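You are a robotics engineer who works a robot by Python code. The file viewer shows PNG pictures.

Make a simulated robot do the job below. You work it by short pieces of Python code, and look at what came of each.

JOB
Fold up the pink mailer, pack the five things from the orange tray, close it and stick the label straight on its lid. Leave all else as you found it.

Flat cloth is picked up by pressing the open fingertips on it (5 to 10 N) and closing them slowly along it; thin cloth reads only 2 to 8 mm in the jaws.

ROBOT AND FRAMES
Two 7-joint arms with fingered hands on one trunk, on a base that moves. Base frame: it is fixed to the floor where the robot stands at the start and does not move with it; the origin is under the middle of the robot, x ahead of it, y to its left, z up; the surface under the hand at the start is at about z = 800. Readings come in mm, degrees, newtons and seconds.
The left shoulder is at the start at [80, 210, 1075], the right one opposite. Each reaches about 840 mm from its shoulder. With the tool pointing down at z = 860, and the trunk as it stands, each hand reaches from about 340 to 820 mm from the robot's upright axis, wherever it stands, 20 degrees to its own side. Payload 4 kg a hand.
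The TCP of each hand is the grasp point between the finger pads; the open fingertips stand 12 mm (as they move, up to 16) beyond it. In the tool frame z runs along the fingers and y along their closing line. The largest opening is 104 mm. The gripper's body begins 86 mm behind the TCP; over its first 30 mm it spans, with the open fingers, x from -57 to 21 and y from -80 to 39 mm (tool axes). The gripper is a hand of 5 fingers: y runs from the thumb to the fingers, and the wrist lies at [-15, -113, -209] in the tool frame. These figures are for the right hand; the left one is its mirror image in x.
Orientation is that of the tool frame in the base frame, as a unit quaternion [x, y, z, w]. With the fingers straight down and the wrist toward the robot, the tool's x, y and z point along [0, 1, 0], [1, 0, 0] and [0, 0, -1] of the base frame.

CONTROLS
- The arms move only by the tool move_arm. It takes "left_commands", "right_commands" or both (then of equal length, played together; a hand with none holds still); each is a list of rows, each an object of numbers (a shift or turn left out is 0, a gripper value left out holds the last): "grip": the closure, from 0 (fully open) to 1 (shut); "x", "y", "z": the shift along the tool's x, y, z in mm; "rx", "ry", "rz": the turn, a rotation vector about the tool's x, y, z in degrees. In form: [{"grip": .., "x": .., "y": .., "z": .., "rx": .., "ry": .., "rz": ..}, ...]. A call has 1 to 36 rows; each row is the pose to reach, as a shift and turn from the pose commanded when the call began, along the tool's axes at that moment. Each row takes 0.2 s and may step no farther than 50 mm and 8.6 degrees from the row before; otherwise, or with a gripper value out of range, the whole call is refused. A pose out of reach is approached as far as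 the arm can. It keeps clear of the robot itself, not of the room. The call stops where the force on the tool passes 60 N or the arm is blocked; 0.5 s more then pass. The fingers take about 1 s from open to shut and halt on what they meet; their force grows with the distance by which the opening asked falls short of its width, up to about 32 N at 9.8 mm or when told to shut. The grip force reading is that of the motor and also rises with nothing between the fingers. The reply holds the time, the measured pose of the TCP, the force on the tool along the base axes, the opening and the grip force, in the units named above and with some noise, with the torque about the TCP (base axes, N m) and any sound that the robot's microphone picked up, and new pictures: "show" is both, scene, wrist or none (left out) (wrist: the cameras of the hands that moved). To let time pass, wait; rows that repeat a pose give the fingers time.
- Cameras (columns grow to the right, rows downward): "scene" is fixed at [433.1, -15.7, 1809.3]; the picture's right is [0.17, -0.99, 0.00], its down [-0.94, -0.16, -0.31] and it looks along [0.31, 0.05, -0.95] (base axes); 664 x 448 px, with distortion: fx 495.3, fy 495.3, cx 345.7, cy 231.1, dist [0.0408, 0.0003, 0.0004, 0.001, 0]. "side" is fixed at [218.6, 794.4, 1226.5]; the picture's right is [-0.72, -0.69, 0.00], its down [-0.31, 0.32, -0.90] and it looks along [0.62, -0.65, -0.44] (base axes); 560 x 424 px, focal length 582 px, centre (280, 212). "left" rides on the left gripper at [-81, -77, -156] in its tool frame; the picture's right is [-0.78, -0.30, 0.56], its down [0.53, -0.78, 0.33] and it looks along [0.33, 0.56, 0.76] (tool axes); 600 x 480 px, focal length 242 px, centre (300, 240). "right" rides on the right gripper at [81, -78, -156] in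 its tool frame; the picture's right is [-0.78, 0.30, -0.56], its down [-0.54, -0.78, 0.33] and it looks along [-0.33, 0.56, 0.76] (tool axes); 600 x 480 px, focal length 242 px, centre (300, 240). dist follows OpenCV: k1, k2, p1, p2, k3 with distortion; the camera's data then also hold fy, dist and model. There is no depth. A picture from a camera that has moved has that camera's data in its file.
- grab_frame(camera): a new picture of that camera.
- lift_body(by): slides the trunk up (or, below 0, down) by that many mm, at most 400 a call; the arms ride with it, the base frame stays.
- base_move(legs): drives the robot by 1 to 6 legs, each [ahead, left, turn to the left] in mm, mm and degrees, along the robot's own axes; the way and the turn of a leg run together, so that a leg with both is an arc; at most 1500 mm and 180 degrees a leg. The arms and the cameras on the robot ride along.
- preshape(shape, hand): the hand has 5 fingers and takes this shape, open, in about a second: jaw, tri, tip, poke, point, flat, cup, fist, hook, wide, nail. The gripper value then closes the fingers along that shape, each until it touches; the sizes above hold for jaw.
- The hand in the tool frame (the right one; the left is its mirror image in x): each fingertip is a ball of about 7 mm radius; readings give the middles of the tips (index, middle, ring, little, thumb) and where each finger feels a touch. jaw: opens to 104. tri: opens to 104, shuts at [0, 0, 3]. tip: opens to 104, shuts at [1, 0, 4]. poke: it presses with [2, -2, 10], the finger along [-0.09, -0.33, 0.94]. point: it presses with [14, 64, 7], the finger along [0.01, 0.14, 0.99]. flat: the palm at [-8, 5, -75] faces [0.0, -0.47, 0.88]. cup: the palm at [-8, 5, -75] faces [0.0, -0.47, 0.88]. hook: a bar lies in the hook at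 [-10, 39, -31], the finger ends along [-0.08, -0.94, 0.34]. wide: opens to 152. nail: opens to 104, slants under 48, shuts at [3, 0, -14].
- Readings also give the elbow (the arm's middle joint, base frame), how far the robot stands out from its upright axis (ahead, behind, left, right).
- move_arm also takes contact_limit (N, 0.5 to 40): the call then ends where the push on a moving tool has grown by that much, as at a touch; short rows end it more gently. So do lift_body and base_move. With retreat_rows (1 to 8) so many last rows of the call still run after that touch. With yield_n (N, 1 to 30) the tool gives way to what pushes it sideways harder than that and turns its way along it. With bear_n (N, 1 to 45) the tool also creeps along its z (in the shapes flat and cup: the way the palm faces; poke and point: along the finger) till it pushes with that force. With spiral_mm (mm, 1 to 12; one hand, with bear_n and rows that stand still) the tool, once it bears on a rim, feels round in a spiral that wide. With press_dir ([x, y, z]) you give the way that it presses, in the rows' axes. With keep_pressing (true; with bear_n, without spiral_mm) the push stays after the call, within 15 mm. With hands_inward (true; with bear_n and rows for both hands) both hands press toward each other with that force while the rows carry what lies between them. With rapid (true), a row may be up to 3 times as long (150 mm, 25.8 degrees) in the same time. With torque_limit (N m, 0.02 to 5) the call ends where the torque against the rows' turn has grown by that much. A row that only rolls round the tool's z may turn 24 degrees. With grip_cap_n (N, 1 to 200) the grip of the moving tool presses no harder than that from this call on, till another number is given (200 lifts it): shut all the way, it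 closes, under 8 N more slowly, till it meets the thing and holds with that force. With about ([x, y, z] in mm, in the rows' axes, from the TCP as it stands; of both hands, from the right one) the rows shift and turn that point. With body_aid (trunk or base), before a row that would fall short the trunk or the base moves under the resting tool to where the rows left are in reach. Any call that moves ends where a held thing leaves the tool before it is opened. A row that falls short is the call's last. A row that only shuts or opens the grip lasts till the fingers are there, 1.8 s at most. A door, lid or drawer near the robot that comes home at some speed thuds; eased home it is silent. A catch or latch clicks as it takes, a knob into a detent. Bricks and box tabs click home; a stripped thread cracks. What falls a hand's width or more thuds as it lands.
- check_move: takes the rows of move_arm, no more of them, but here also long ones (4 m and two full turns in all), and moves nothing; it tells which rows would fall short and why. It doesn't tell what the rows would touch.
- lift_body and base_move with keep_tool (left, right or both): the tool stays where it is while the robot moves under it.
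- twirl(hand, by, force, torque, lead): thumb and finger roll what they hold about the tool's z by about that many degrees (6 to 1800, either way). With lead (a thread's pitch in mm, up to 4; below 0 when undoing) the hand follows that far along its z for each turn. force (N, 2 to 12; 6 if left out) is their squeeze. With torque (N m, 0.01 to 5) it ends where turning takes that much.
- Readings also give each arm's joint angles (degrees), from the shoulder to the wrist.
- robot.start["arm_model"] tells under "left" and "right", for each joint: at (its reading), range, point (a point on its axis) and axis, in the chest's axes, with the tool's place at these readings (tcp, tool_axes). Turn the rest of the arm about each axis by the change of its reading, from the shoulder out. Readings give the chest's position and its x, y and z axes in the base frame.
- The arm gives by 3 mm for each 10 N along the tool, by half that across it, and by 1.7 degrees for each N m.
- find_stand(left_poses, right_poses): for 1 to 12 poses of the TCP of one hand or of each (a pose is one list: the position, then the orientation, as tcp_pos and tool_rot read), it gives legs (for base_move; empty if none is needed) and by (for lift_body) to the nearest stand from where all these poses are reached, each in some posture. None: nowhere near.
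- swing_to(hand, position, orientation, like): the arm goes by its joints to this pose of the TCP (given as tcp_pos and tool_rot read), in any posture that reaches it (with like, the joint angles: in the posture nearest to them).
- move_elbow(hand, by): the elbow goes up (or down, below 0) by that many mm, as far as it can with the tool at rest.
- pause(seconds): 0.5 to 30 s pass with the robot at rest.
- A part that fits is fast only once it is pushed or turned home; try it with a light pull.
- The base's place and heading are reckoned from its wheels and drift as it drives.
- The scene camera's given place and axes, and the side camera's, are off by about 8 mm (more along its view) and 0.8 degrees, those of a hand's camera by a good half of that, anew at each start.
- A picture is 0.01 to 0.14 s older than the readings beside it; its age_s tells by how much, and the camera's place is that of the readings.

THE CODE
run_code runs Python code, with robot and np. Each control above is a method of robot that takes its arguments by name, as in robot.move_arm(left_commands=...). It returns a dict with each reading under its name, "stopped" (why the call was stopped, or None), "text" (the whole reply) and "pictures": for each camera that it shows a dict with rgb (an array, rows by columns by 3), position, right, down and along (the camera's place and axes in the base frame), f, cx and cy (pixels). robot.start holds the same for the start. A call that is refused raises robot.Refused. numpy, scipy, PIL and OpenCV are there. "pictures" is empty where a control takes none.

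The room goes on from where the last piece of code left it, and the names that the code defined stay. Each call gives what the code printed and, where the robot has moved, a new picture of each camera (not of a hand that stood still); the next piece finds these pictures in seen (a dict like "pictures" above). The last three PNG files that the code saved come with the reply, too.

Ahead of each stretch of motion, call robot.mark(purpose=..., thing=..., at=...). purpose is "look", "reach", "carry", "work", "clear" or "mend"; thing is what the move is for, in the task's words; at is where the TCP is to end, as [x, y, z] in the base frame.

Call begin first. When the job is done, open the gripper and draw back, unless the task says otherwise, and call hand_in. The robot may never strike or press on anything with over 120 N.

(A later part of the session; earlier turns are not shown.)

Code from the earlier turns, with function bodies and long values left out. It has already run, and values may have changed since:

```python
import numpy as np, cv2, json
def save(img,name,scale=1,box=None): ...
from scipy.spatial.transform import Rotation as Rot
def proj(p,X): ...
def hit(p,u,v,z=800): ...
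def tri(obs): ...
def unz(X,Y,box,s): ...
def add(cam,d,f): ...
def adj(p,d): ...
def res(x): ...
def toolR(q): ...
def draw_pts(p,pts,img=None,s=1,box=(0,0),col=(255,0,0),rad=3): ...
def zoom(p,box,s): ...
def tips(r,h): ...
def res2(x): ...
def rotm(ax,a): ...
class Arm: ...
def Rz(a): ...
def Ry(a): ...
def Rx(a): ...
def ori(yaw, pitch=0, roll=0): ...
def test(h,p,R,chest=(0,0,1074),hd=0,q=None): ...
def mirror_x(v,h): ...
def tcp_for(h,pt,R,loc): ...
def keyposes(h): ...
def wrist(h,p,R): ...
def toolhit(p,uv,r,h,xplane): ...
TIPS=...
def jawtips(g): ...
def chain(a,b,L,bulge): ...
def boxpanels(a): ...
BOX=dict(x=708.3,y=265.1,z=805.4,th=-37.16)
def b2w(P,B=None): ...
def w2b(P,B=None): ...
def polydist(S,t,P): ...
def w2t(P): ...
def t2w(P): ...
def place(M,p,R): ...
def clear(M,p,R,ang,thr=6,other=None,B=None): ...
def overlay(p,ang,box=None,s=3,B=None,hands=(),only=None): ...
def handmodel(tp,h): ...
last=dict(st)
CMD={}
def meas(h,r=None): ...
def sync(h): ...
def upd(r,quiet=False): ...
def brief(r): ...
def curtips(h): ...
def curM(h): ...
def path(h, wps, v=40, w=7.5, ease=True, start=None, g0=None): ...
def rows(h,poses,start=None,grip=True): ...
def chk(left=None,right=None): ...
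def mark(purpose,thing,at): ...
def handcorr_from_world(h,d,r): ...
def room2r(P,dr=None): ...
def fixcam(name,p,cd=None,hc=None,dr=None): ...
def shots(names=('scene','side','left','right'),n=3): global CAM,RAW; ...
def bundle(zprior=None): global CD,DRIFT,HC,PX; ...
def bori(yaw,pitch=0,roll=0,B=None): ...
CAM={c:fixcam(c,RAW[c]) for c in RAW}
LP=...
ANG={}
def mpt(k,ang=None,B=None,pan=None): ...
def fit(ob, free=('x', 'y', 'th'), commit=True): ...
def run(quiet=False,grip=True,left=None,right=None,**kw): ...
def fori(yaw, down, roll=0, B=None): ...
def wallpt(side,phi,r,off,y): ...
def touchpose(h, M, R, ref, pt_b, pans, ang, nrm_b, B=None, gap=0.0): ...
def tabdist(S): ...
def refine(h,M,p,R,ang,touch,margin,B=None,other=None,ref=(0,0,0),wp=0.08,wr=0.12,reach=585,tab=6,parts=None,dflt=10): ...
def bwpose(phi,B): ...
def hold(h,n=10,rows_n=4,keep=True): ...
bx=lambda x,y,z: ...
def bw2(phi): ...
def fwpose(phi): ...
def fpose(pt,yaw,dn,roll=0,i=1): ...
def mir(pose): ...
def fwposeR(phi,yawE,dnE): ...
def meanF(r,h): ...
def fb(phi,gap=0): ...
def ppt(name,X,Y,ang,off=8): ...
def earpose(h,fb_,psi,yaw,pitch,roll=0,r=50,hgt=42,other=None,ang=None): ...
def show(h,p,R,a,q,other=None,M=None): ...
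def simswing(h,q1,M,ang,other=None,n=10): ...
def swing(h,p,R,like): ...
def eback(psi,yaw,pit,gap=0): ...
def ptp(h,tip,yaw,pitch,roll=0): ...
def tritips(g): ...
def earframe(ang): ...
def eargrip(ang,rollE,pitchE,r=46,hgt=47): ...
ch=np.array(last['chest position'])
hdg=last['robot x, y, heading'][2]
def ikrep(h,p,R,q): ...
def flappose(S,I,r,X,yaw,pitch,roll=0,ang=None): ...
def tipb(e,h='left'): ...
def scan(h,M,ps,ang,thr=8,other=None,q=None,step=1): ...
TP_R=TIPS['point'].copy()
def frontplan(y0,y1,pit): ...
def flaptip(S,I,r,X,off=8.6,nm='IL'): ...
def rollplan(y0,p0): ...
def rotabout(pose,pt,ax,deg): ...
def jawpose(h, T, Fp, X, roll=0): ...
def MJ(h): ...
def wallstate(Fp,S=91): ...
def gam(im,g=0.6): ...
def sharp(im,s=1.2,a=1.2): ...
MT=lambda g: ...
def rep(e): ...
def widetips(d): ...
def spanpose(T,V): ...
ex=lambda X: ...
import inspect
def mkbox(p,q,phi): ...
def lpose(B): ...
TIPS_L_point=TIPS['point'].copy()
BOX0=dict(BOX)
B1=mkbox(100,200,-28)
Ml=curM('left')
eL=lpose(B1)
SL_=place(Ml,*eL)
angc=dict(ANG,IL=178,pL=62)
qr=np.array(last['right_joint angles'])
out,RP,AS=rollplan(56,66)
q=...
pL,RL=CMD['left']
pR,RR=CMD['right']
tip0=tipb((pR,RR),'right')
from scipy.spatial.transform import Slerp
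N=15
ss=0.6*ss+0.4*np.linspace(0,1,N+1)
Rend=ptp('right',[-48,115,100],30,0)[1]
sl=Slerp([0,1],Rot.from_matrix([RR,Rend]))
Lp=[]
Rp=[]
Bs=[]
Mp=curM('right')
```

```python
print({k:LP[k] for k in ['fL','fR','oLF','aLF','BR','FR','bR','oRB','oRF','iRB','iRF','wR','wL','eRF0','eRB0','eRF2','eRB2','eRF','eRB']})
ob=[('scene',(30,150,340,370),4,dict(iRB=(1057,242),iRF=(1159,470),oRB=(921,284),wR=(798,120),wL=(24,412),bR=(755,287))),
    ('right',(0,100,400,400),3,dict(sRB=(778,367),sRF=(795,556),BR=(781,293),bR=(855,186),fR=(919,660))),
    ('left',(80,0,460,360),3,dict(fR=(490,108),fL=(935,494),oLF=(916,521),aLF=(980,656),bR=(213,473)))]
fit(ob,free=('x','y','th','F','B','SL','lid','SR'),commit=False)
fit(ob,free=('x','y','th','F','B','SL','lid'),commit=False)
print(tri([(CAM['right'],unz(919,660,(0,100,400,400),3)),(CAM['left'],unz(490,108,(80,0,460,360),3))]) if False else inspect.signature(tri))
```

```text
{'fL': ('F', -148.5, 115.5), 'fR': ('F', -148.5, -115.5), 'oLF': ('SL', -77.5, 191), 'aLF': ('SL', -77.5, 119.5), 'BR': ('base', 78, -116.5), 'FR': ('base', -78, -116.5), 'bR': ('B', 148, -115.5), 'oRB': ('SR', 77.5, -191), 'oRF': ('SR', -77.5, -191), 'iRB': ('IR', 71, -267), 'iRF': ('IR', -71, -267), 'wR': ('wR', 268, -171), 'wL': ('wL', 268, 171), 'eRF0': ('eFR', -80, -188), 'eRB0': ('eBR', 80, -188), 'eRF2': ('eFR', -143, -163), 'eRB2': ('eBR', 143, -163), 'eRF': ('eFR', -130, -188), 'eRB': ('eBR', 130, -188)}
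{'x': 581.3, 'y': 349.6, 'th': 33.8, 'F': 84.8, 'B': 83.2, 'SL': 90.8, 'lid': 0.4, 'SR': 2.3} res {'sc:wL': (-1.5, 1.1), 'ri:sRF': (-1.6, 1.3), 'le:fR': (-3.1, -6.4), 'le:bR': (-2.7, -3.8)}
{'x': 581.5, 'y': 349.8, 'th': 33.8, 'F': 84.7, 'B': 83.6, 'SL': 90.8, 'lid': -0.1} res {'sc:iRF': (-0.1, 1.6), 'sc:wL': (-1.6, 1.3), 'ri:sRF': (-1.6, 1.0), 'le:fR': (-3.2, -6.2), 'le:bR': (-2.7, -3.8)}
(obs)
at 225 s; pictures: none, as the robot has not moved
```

```python
fit(ob,free=('x','y','th','F','B','SL','lid'),commit=True)
ANG.update(IL=178,pL=60); angc=dict(ANG)
BOX0=dict(BOX)
pL,RL=CMD['left']; relp=w2b(pL); relR=Rz(BOX['th']).T@RL
print('pinch',relp,np.round([w2b(t) for t in tips(last,'left')],1))
pR,RR=CMD['right']; tip0=tipb((pR,RR),'right')
BOX.update(B1); Rend=ptp('right',[-48,115,100],30,0)[1]; BOX.update(BOX0)
sl=Slerp([0,1],Rot.from_matrix([RR,Rend]))
N=16
ss=(1-np.cos(np.linspace(0,np.pi,N+1)))/2; ss=0.6*ss+0.4*np.linspace(0,1,N+1)
Lp=[];Rp=[]
wend=tcp_for('right',b2w([-50,115,102],B1),Rend,TIPS['point'][0])
for s in ss[1:]:
    B={k:BOX0[k]+(B1[k]-BOX0[k])*s for k in BOX0}
    e=lpose(B); Lp.append((e[0]+[0,0,1.2*min(1,s*6)*min(1,(1-s)*6)],e[1],None))
    R=sl(s).as_matrix()
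    p=pR+(wend-pR)*s+np.array([-52,-14,0])*np.sin(np.pi*s)
    p[2]=pR[2]+(wend[2]-pR[2])*s**2
    Rp.append((p,R,None))
    print(round(s,2),np.round(Lp[-1][0]),np.round(w2b(p+R@TIPS['point'][0],B)),clear(Mp,p,R,angc,15,place(Ml,*e),B))
```

```text
{'x': 581.5, 'y': 349.8, 'th': 33.8, 'F': 84.7, 'B': 83.6, 'SL': 90.8, 'lid': -0.1} res {'sc:iRF': (-0.1, 1.6), 'sc:wL': (-1.6, 1.3), 'ri:sRF': (-1.6, 1.0), 'le:fR': (-3.2, -6.2), 'le:bR': (-2.7, -3.8)}
pinch [ 10.6 118.8  35.3] [[  3.1 107.6  29.8]
 [ 20.1 106.9  30.9]
 [ 36.6 106.9  35.1]
 [ 50.  101.3  46.1]
 [ 12.1 127.7  34.9]]
0.03 [528. 455. 838.] [   8. -100.  114.] 
0.07 [534. 455. 838.] [  9. -89. 114.] 
0.13 [541. 455. 839.] [  9. -76. 114.] 
0.19 [549. 455. 839.] [  7. -61. 113.] 
0.26 [559. 453. 839.] [  4. -45. 113.] 
0.34 [570. 451. 839.] [  1. -28. 113.] 
0.42 [582. 448. 839.] [ -4. -12. 112.] 
0.5 [594. 443. 839.] [ -8.   5. 111.] 
0.58 [606. 437. 839.] [-12.  22. 110.] 
0.66 [618. 430. 839.] [-16.  39. 109.] 
0.74 [628. 423. 839.] [-20.  56. 107.] HAND-ff3:14
0.81 [638. 415. 839.] [-26.  72. 106.] HAND-ff3:3
0.87 [646. 408. 839.] [-32.  86. 105.] HAND-ff3:3
0.93 [652. 401. 838.] [-39.  99. 104.] HAND-ff3:9
0.97 [657. 395. 838.] [-45. 108. 103.] HAND-ff3:18
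1.0 [661. 391. 838.] [-50. 115. 102.] HAND-ff2:25
at 225 s; pictures: none, as the robot has not moved
```

```python
Lp=[];Rp=[]
for s in ss[1:]:
    B={k:BOX0[k]+(B1[k]-BOX0[k])*s for k in BOX0}
    e=lpose(B); Lp.append((e[0]+[0,0,1.2*min(1,s*6)*min(1,(1-s)*6)],e[1],None))
    sx=min(1,s*1.15); tb=np.array([tip0[0]+(-50-tip0[0])*(1-(1-sx)**2),tip0[1]+(115-tip0[1])*s,tip0[2]+(102-tip0[2])*s**2])
    R=sl(s).as_matrix(); Rp.append((tcp_for('right',b2w(tb,B),R,TIPS['point'][0]),R,None))
    c=clear(Mp,Rp[-1][0],R,angc,15,place(Ml,*e),B)
    if c: print(round(s,2),c)
mark('carry','pink mailer: turn it onto the table so that its left wall is borne and its right flap overhangs',Lp[-1][0])
r=run(left=Lp,right=Rp,grip=False)
if not r['bad']: BOX.update(B1)
print('left tips',np.round([w2b(t) for t in tips(last,'left')],1),'right tip',w2b(tips(last,'right')[0]))
```

```text
0.81 HAND-ff3:23
0.87 HAND-ff3:20
0.93 HAND-ff3:20
0.97 HAND-ff3:23
1.0 HAND-ff2:25
t 229.5 stopped: None
  left box [88.2 -7.9 35.8] w [659.2, 392.3, 838.3] F [0.3, -0.8, -0.6] gap 9.2 gf 15.6 elb [469.5, 593.5, 1002.8]
  right box [  2.1  72.7 101.1] w [542.8, 411.3, 903.6] F [-0.6, -0.3, 0.1] gap 0.0 gf 0.1 elb [415.9, 126.9, 1000.7]
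  > left_touch: [[-7.0, 8.0, 4.1], [10.2, 4.3, 3.2], [25.5, 3.5, 0.0], -, [1.3, -3.7, 1.9]]
  > left joints allow a turn about the tool's z of: [20.0, -80.0]
  > right joints allow a turn about the tool's z of: [70.0, -180.0]
left tips [[  1.9 109.3  30.7]
 [ 17.8 108.3  33.2]
 [ 34.6 107.7  36.2]
 [ 49.1 101.7  46.7]
 [ 10.2 127.9  34.5]] right tip [-50.4 112.8 101.8]
at 229 s; pictures: scene, right, left, side
```

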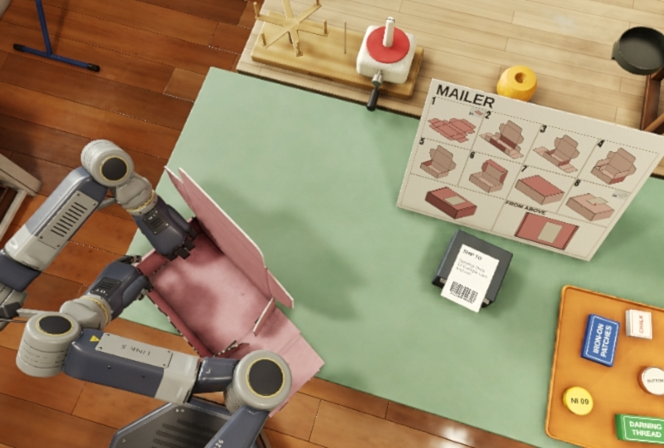

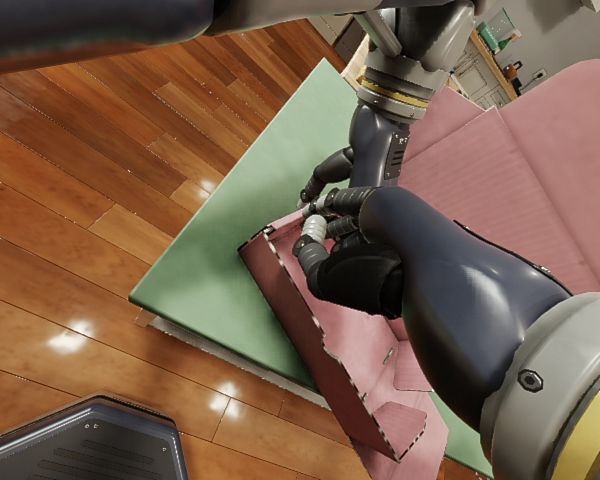

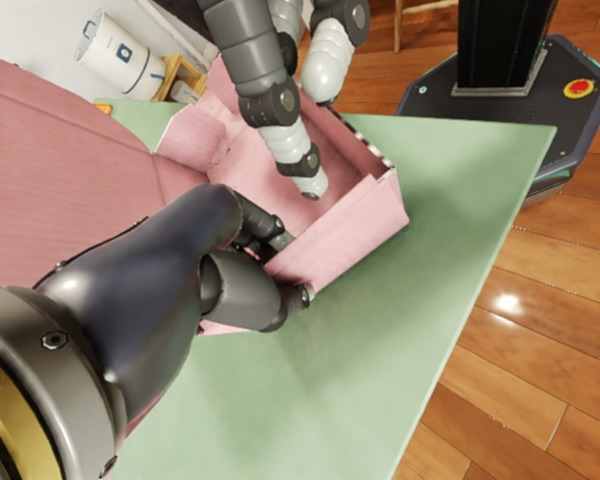

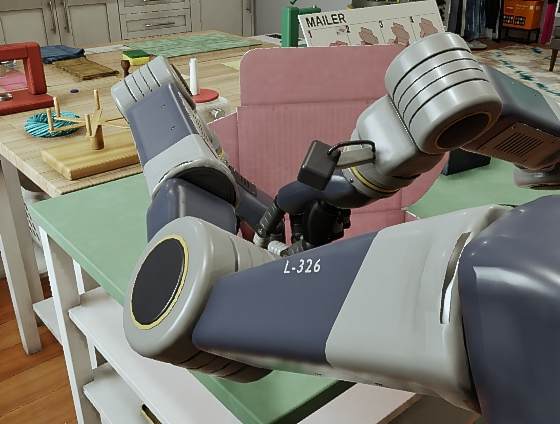

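```python
shots(['scene','side','left','right'],4)
save(overlay(CAM['scene'],ANG,(120,150,340,420),4),'a1.png')
save(overlay(CAM['right'],ANG,(220,170,380,300),7),'a2.png')
save(overlay(CAM['left'],ANG,(250,130,430,310),6),'a3.png')
```

```text
at 229 s; pictures: a1.png, a2.png, a3.png
```

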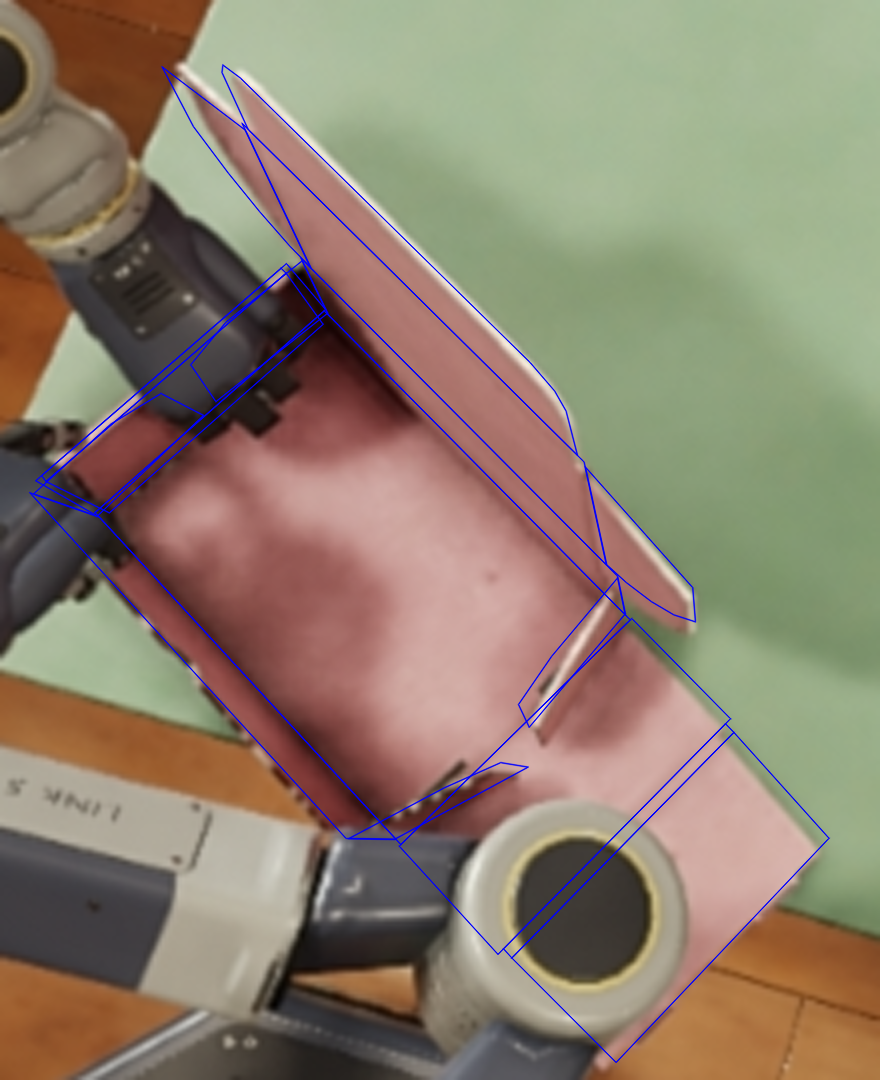

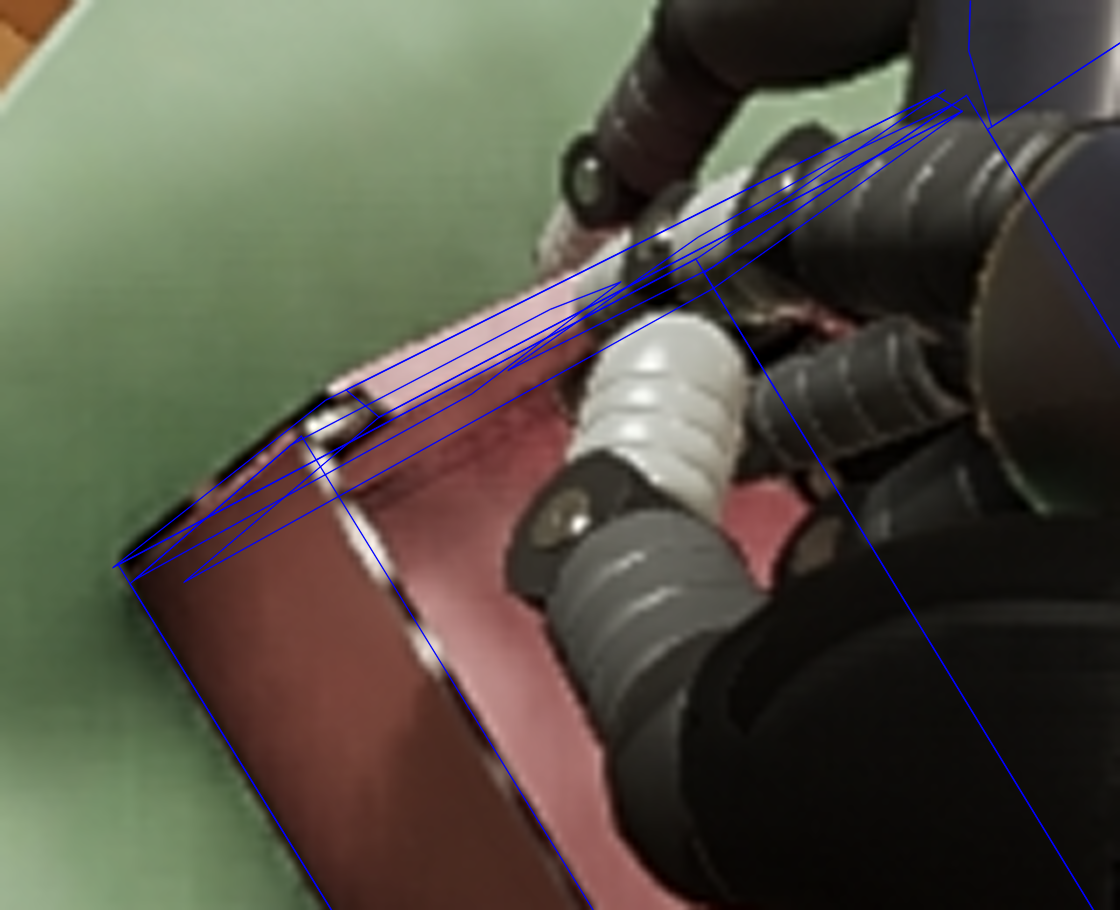

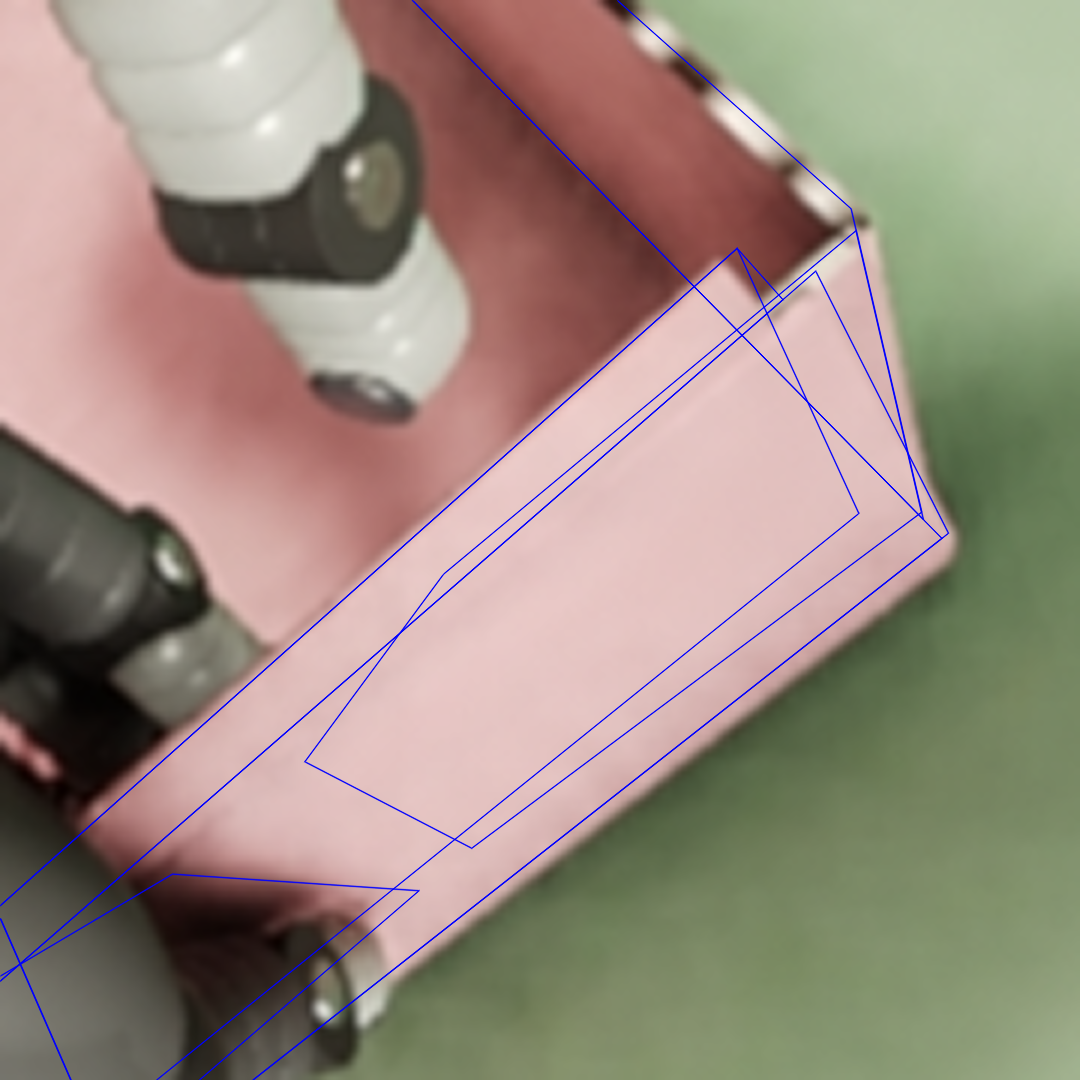

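```python
eY=b2w([0,1,0])-b2w([0,0,0]); eX=b2w([1,0,0])-b2w([0,0,0])
tipR=tips(last,'right')[0]; print('tip px left cam',(proj(CAM['left'],tipR)-[250,130])*6,'right cam',(proj(CAM['right'],tipR)-[220,170])*7)
sync('right'); pR,RR=CMD['right']; pL,RL=CMD['left']
tb=w2b(tipR); print(tb)
d=lambda X,Y,z: pR+b2w([X,Y,z])-tipR
Rp=[(d(-48,116,97),RR,None),(d(-46,116.5,90),RR,None)]+[(d(-46,116.5,z),RR,None) for z in (85,81,77.5,74,72,72,72)]
Lp=[(pL+[0,0,-z],RL,None) for z in (0,0,0,1,2,3,4,4,4)]
mark('work','top of the left double wall: press it down till the tabs click',Rp[-1][0])
r=run(left=Lp,right=Rp,grip=False,grip_cap_n=11)
print([l for l in r['text'].split('\n') if not l.startswith(('left','right','chest','robot','stands','trunk'))])
print('left tips',np.round([w2b(t) for t in tips(last,'left')],1),'right tip',w2b(tips(last,'right')[0]))
```

```text
tip px left cam [380.3 304.7] right cam [625.4 280. ]
[-50.4 112.8 101.8]
t 231.7 stopped: None
  left box [  8.9 118.5  34.7] w [659.3, 391.9, 837.2] F [0.4, 0.2, 2.4] gap 7.7 gf 11.3 elb [466.1, 592.6, 1002.8]
  right box [-95.1  74.9  75.9] w [548.6, 413.7, 878.4] F [-0.5, 1.5, 11.2] gap 0.0 gf 0.1 elb [412.3, 119.3, 988.1]
  > left_mean force: [0.48, 0.4, 3.21]
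  > left_touch: [[-6.9, 5.7, 5.0], [10.1, 3.8, 2.8], [25.6, 1.9, -1.3], -, [1.3, -4.1, 1.8]]
  > right_mean force: [-0.95, 0.98, 10.84]
  > right_touch: [[13.0, 63.9, 1.9], -, -, -, -]
  > left joints allow a turn about the tool's z of: [20.0, -100.0]
  > right joints allow a turn about the tool's z of: [60.0, -170.0]
['time: 231.7']
left tips [[  2.2 109.1  29.6]
 [ 17.8 107.5  31.5]
 [ 34.9 107.4  35.1]
 [ 50.6 103.5  45.4]
 [ 10.6 128.3  33.9]] right tip [-46.5 120.4  78.7]
at 232 s; pictures: scene, right, side
```

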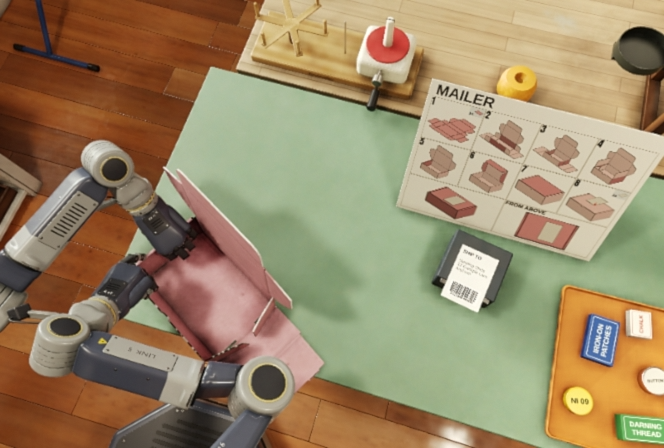

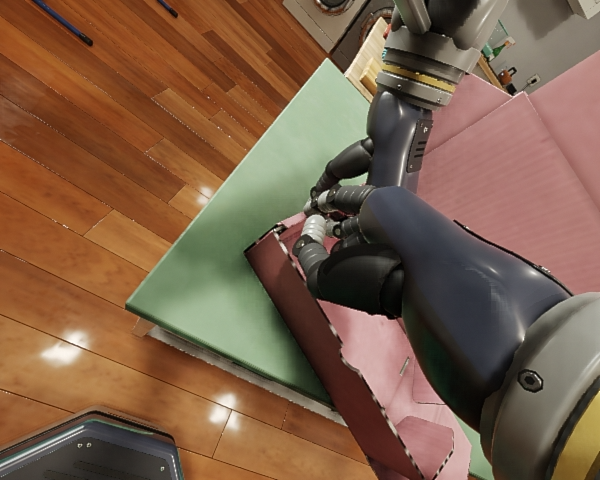

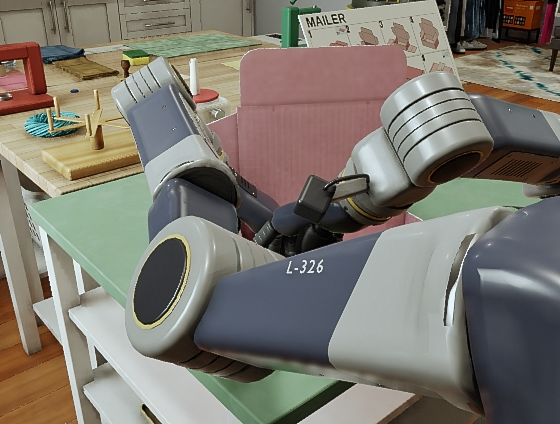

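```python
print(last['right_fingertips'], last['right_ft_torque'], last['left_ft_torque'])
shots(['scene','side','left','right'],4)
save(overlay(CAM['scene'],ANG,(120,200,240,320),8),'a1.png')
save(zoom(CAM['right'],(230,180,350,290),9),'a2.png')
save(overlay(CAM['left'],ANG,(250,130,430,310),6),'a3.png')
```

```text
[[14.9, 65.0, -0.8], [-9.5, -6.7, -56.7], [-24.9, -10.0, -62.9], [-37.0, -10.2, -66.7], [17.8, 30.9, -26.9]] [0.1, -0.76, 0.12] [-0.02, 0.01, 0.04]
at 232 s; pictures: a1.png, a2.png, a3.png
```

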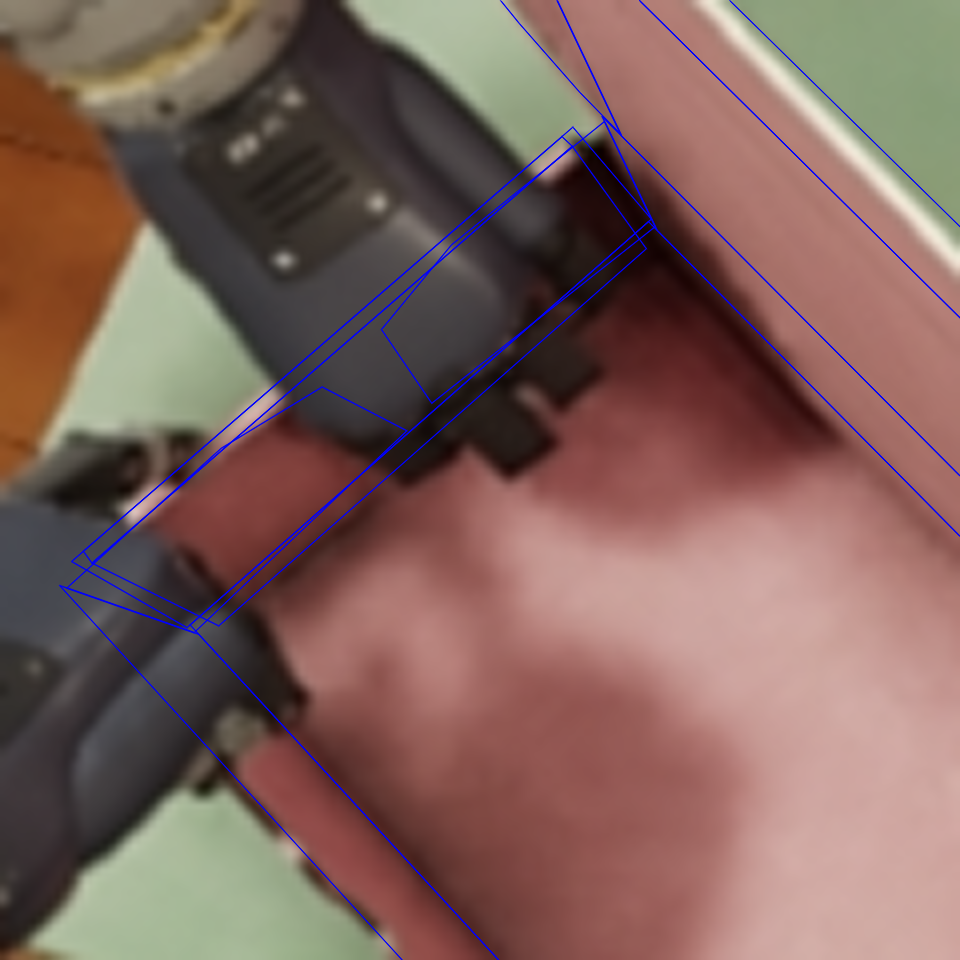

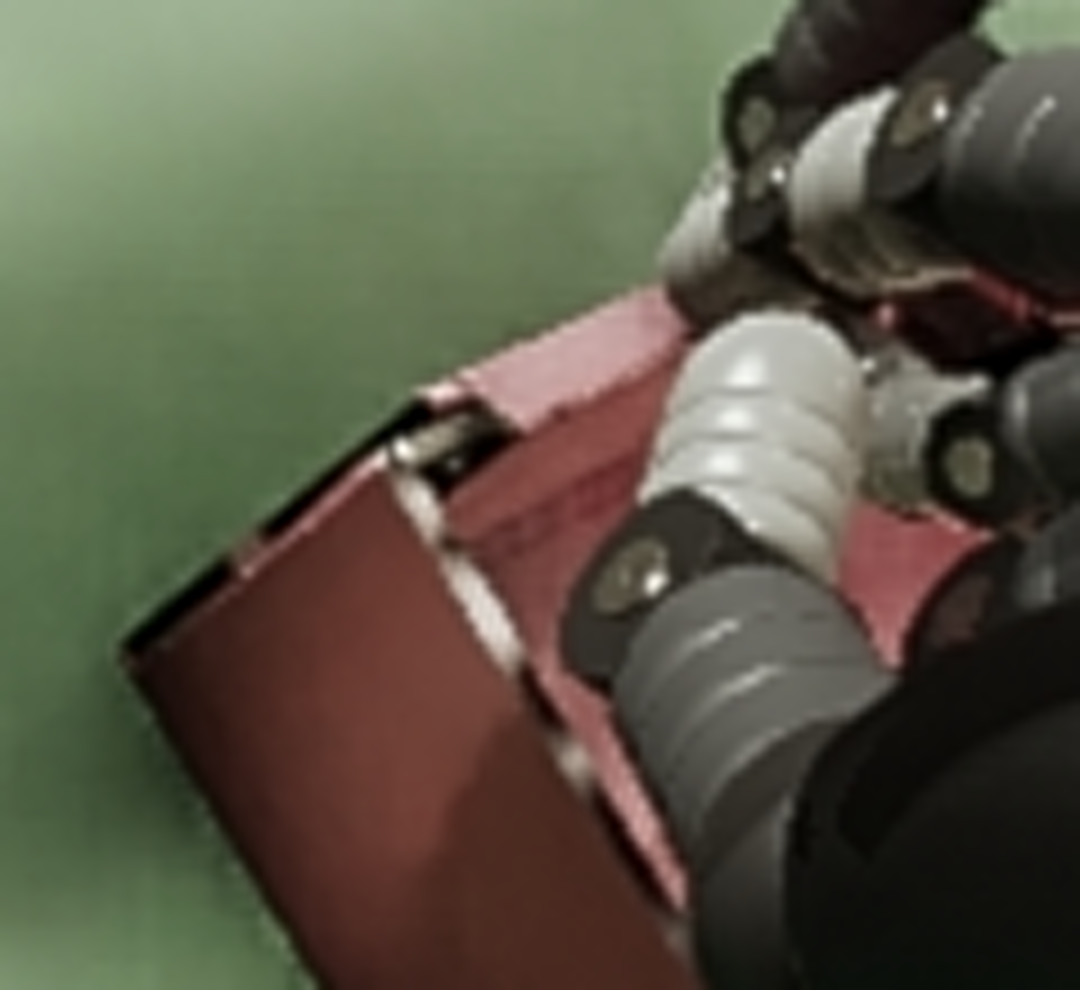

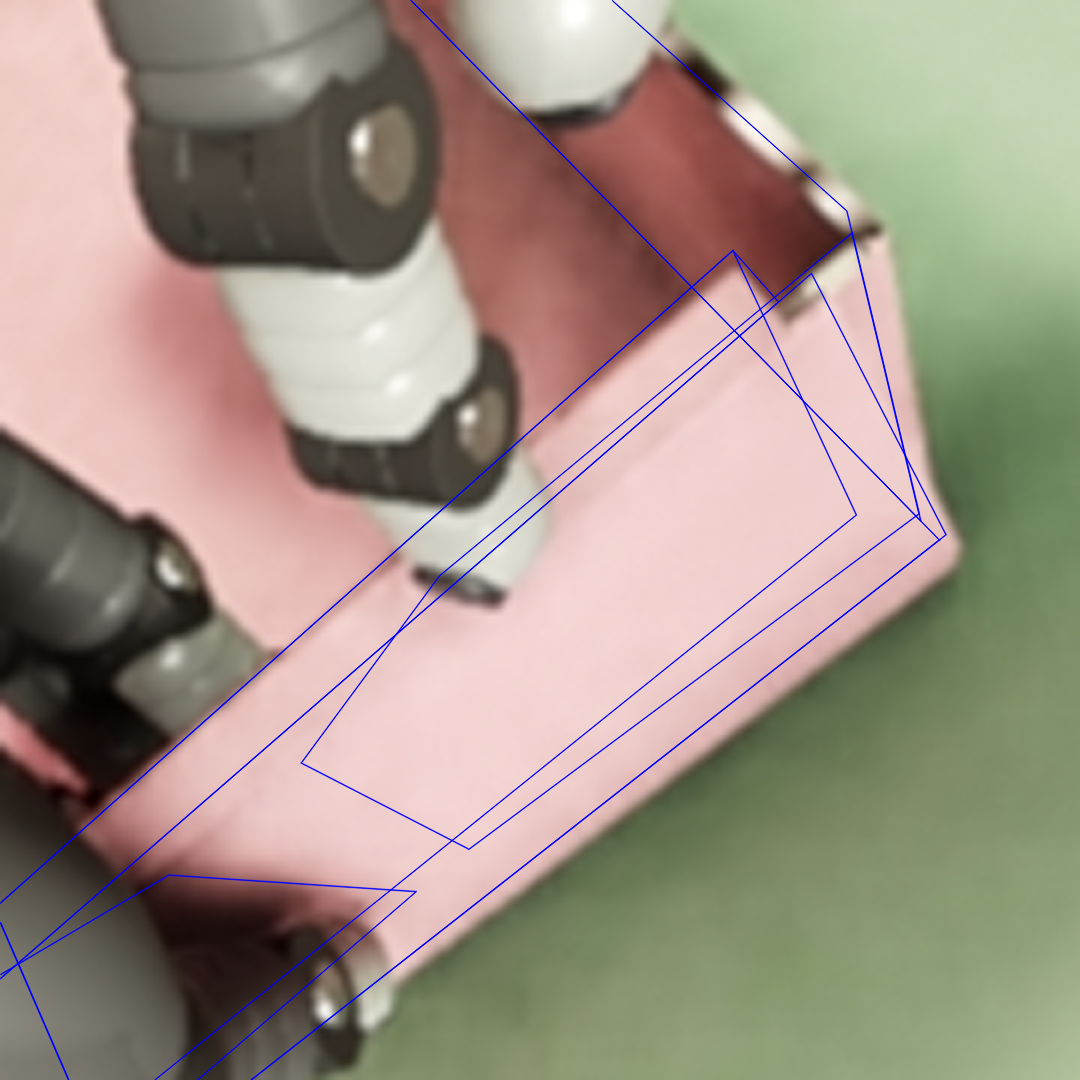

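```python
pR,RR=CMD['right']; pL,RL=CMD['left']
Rp=[(pR-eY*a-eX*b+[0,0,-z],RR,None) for a,b,z in ((1.5,0.3,1),(2.5,0.8,4),(3,1.5,7),(3.2,2,10),(3.2,2,11),(3.2,2,11),(3.2,2,11))]
Lp=[(pL+[0,0,-z],RL,None) for z in (0.5,1,2,3,3,3,3)]
r=run(left=Lp,right=Rp,grip=False)
def other(r): print([l for l in r['text'].split('\n') if not l.startswith(('left_','right_','left j','right j','chest','robot','stands','trunk','time'))])
other(r)
print('left tips',np.round([w2b(t) for t in tips(last,'left')],1),'right tip',w2b(tips(last,'right')[0]),last['right_fingertips'][0])
```

```text
t 233.6 stopped: None
  left box [  9.9 118.   33.2] w [659.8, 390.9, 835.7] F [1.0, 0.0, 7.6] gap 8.5 gf 11.5 elb [466.1, 592.6, 1002.8]
  right box [-95.4  73.3  72.9] w [547.5, 412.6, 875.4] F [1.6, 3.5, 21.3] gap 0.0 gf 0.1 elb [407.2, 118.7, 981.7]
  > left_mean force: [1.41, 1.36, 7.51]
  > left_touch: [[-5.1, 6.7, 3.9], [9.9, 3.2, 2.8], [25.9, 1.9, -0.6], -, [0.8, -4.3, 2.2]]
  > right_mean force: [0.0, 3.01, 21.13]
  > right_touch: [[12.5, 65.9, 0.8], -, -, -, -]
  > left joints allow a turn about the tool's z of: [20.0, -100.0]
  > right joints allow a turn about the tool's z of: [60.0, -170.0]
[]
left tips [[  3.2 109.7  28.3]
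 [ 18.7 108.   30. ]
 [ 35.8 107.5  33.7]
 [ 51.5 102.9  44. ]
 [ 10.8 127.7  32.9]] right tip [-45.2 119.2  79.3] [14.2, 66.8, -1.9]
at 234 s; pictures: scene, right, side
```

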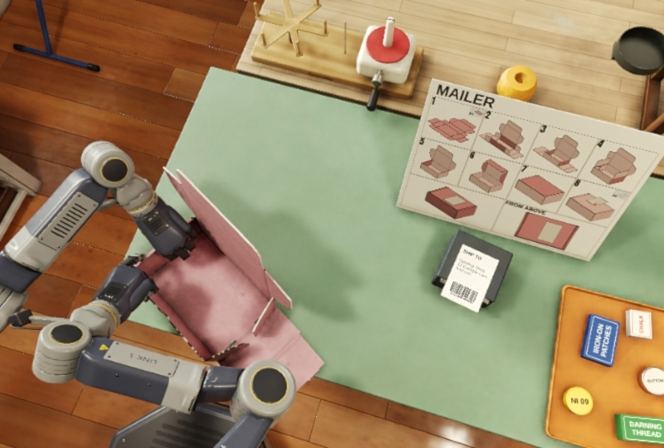

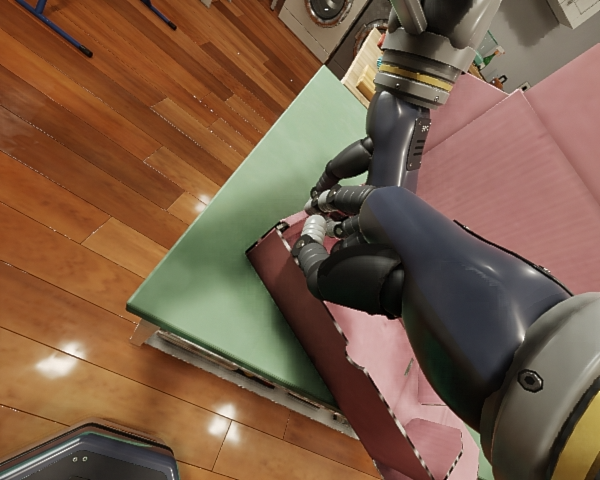

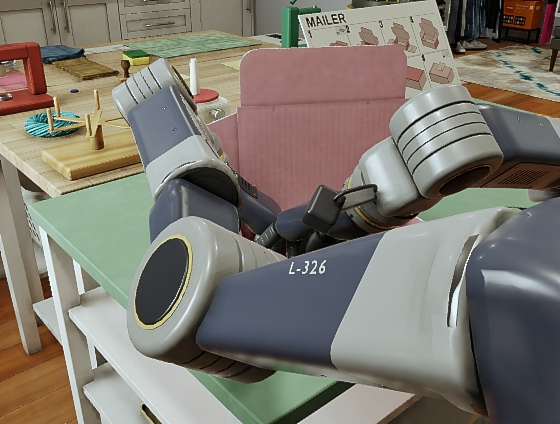

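```python
shots(['scene','side','left','right'],8)
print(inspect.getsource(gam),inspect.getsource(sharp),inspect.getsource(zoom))
def Z(c,box,s,g=0.7):
    im=zoom(CAM[c],box,s); return (255*(np.asarray(im)/255.)**g).astype(np.uint8)
save(Z('scene',(135,215,215,295),12,0.6),'a1.png')
save(Z('right',(240,195,330,285),12,0.6),'a2.png')
save(Z('left',(290,140,420,270),8,1.8),'a3.png')
```

```text
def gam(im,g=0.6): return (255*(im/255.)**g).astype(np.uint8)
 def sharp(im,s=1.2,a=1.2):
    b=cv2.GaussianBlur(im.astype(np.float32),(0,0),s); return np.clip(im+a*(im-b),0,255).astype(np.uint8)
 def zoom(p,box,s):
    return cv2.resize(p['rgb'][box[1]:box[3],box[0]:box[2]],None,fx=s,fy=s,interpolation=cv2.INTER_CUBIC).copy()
at 234 s; pictures: a1.png, a2.png, a3.png
```

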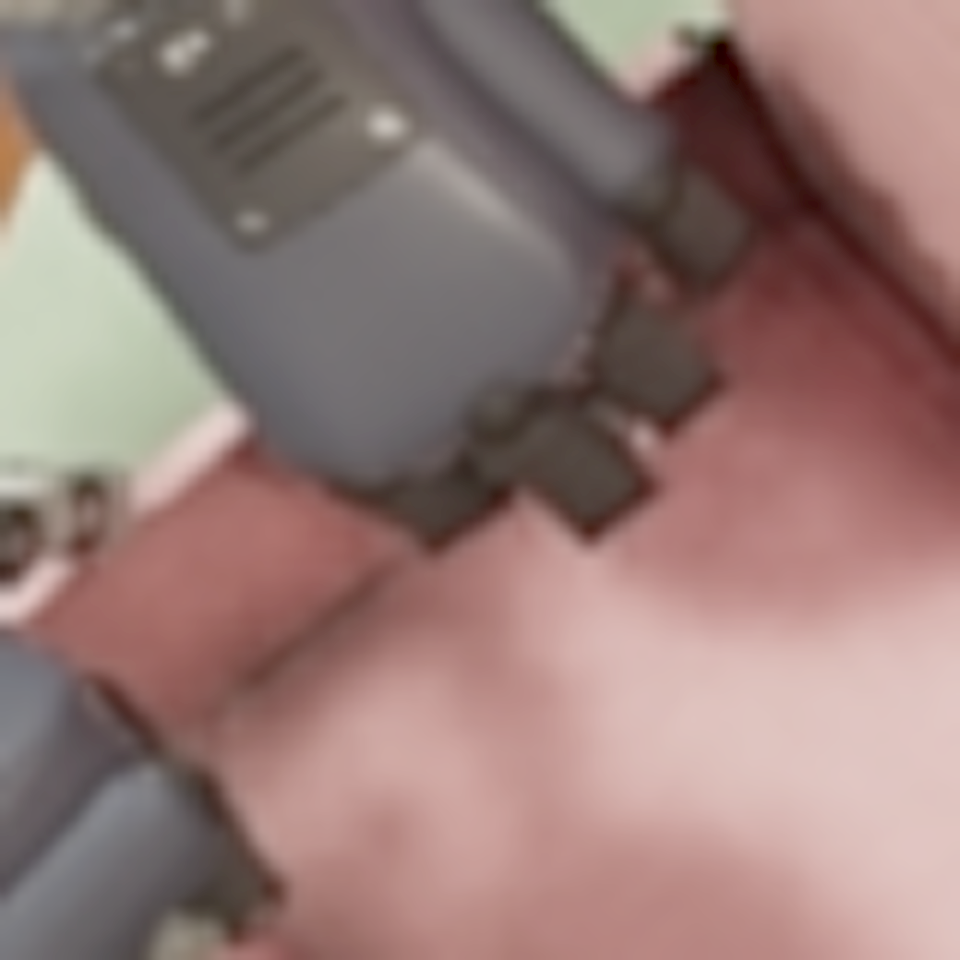

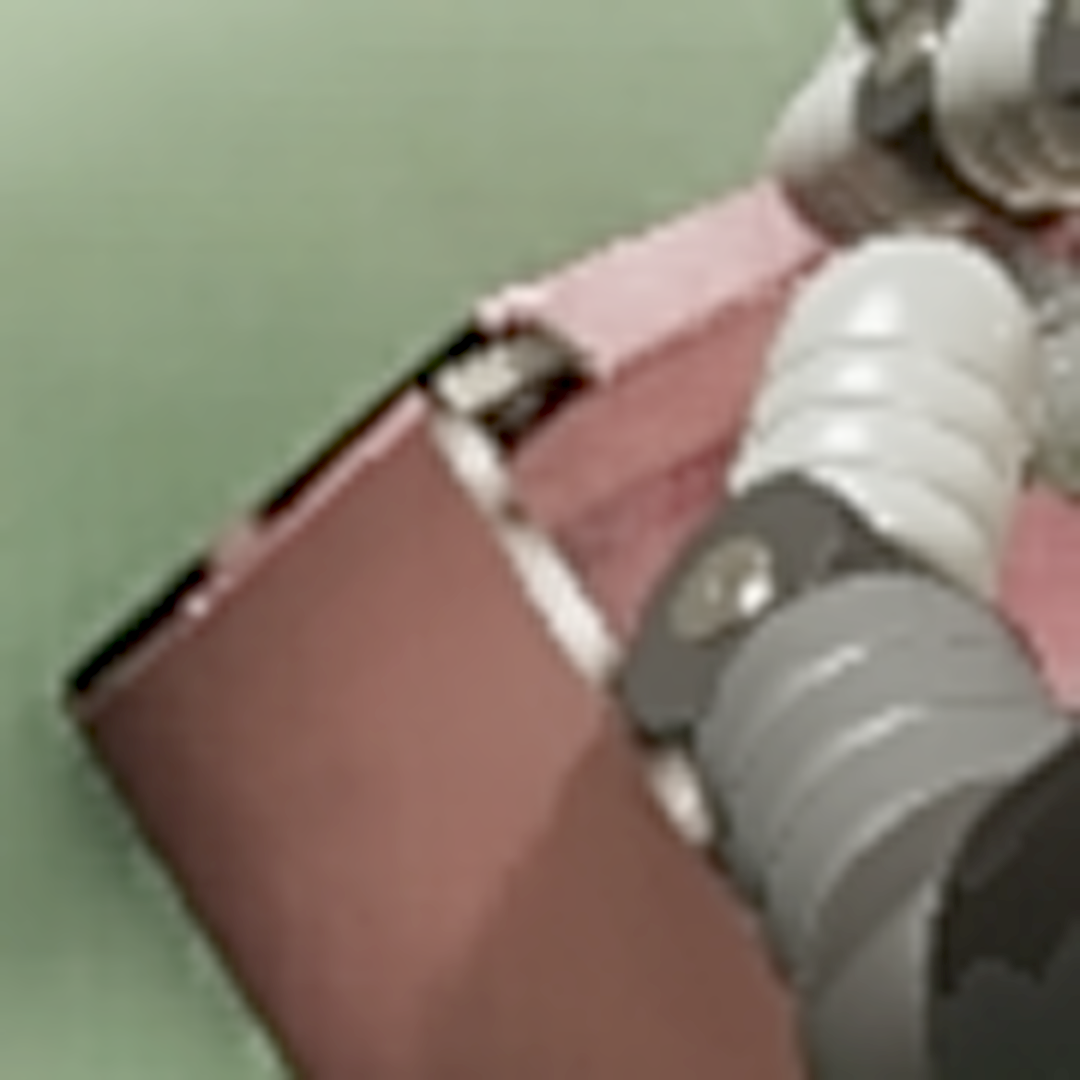

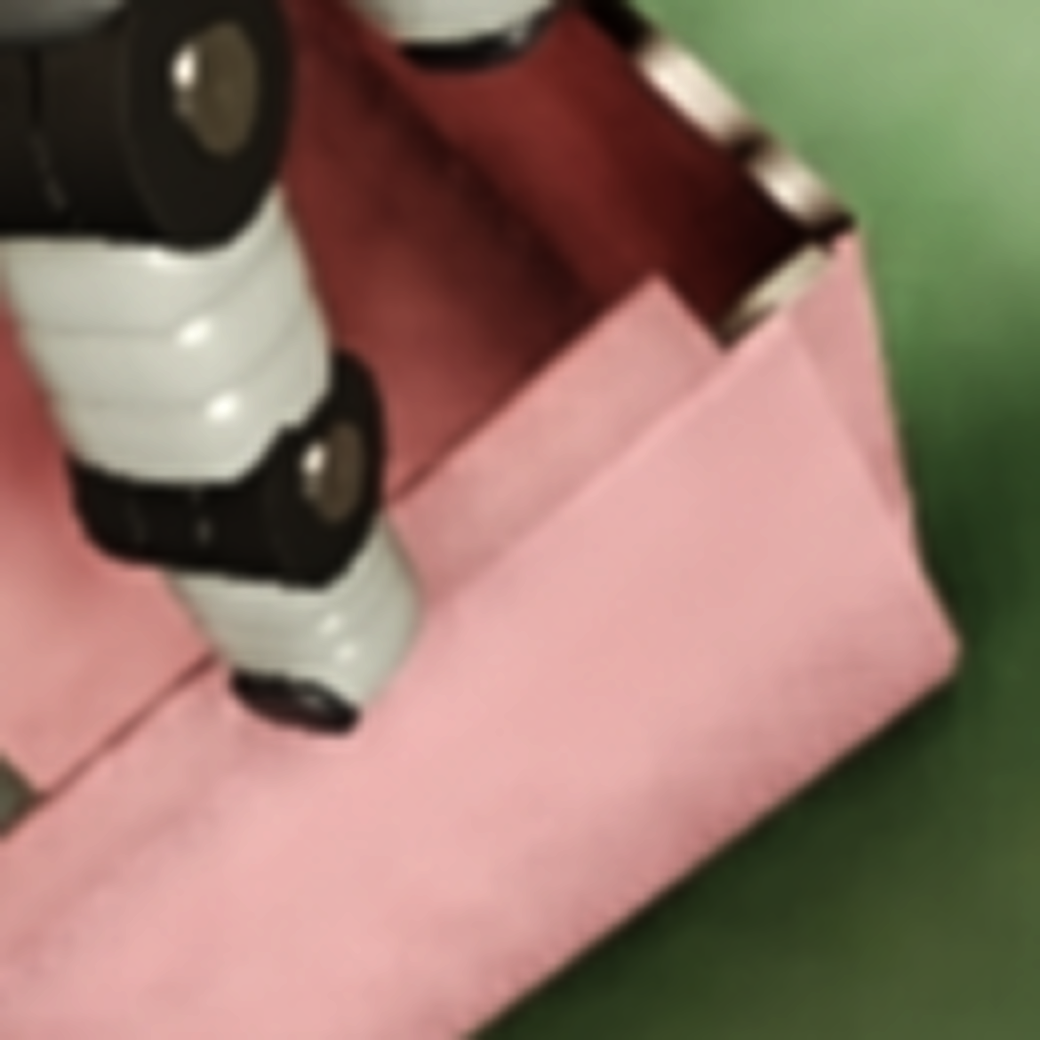

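```python
pR,RR=CMD['right']
print('cmd tip',tipb(CMD['right'],'right'),'meas tip',tipb(meas('right'),'right'))
t0=tipb(CMD['right'],'right')
d=lambda X,Y,z: pR+b2w([X,Y,z])-b2w(t0)
Rp=[(d(*x),RR,None) for x in [(-48,114.5,70),(-48,114,81),(-47,113,87),(-47,113,87)]]
mark('mend','top of the left double wall: set the finger on its inner edge',Rp[-1][0])
r=run(right=Rp,grip=False); other(r)
print('meas tip',tipb(meas('right'),'right'),w2b(tips(last,'right')[0]))
shots(['left','right'],3)
save(overlay(CAM['left'],ANG,(290,140,420,270),8),'a3.png'); save(Z('right',(240,180,340,280),10,0.8),'a2.png')
```

```text
cmd tip [-47.1 114.7  61.4] meas tip [-46.8 118.1  78.1]
t 234.9 stopped: None
  left box [ 10.3 118.1  33.1] w [660.2, 390.8, 835.6] F [-0.4, 2.0, 7.1] gap 8.4 gf 10.6 elb [471.0, 591.5, 998.9]
  right box [-97.2  68.5  86.2] w [543.3, 409.6, 888.7] F [-0.1, 0.7, 0.4] gap 95.9 gf 0.1 elb [412.3, 123.1, 989.1]
  > left_touch: [[-6.8, 6.2, 4.1], [10.1, 4.2, 2.9], [25.8, 1.9, -0.9], -, [1.5, -4.5, 2.4]]
  > right joints allow a turn about the tool's z of: [60.0, -180.0]
[]
meas tip [-48.1 113.   87.3] [-52.6 109.6  85.8]
at 235 s; pictures: scene, right, side, a3.png, a2.png
```

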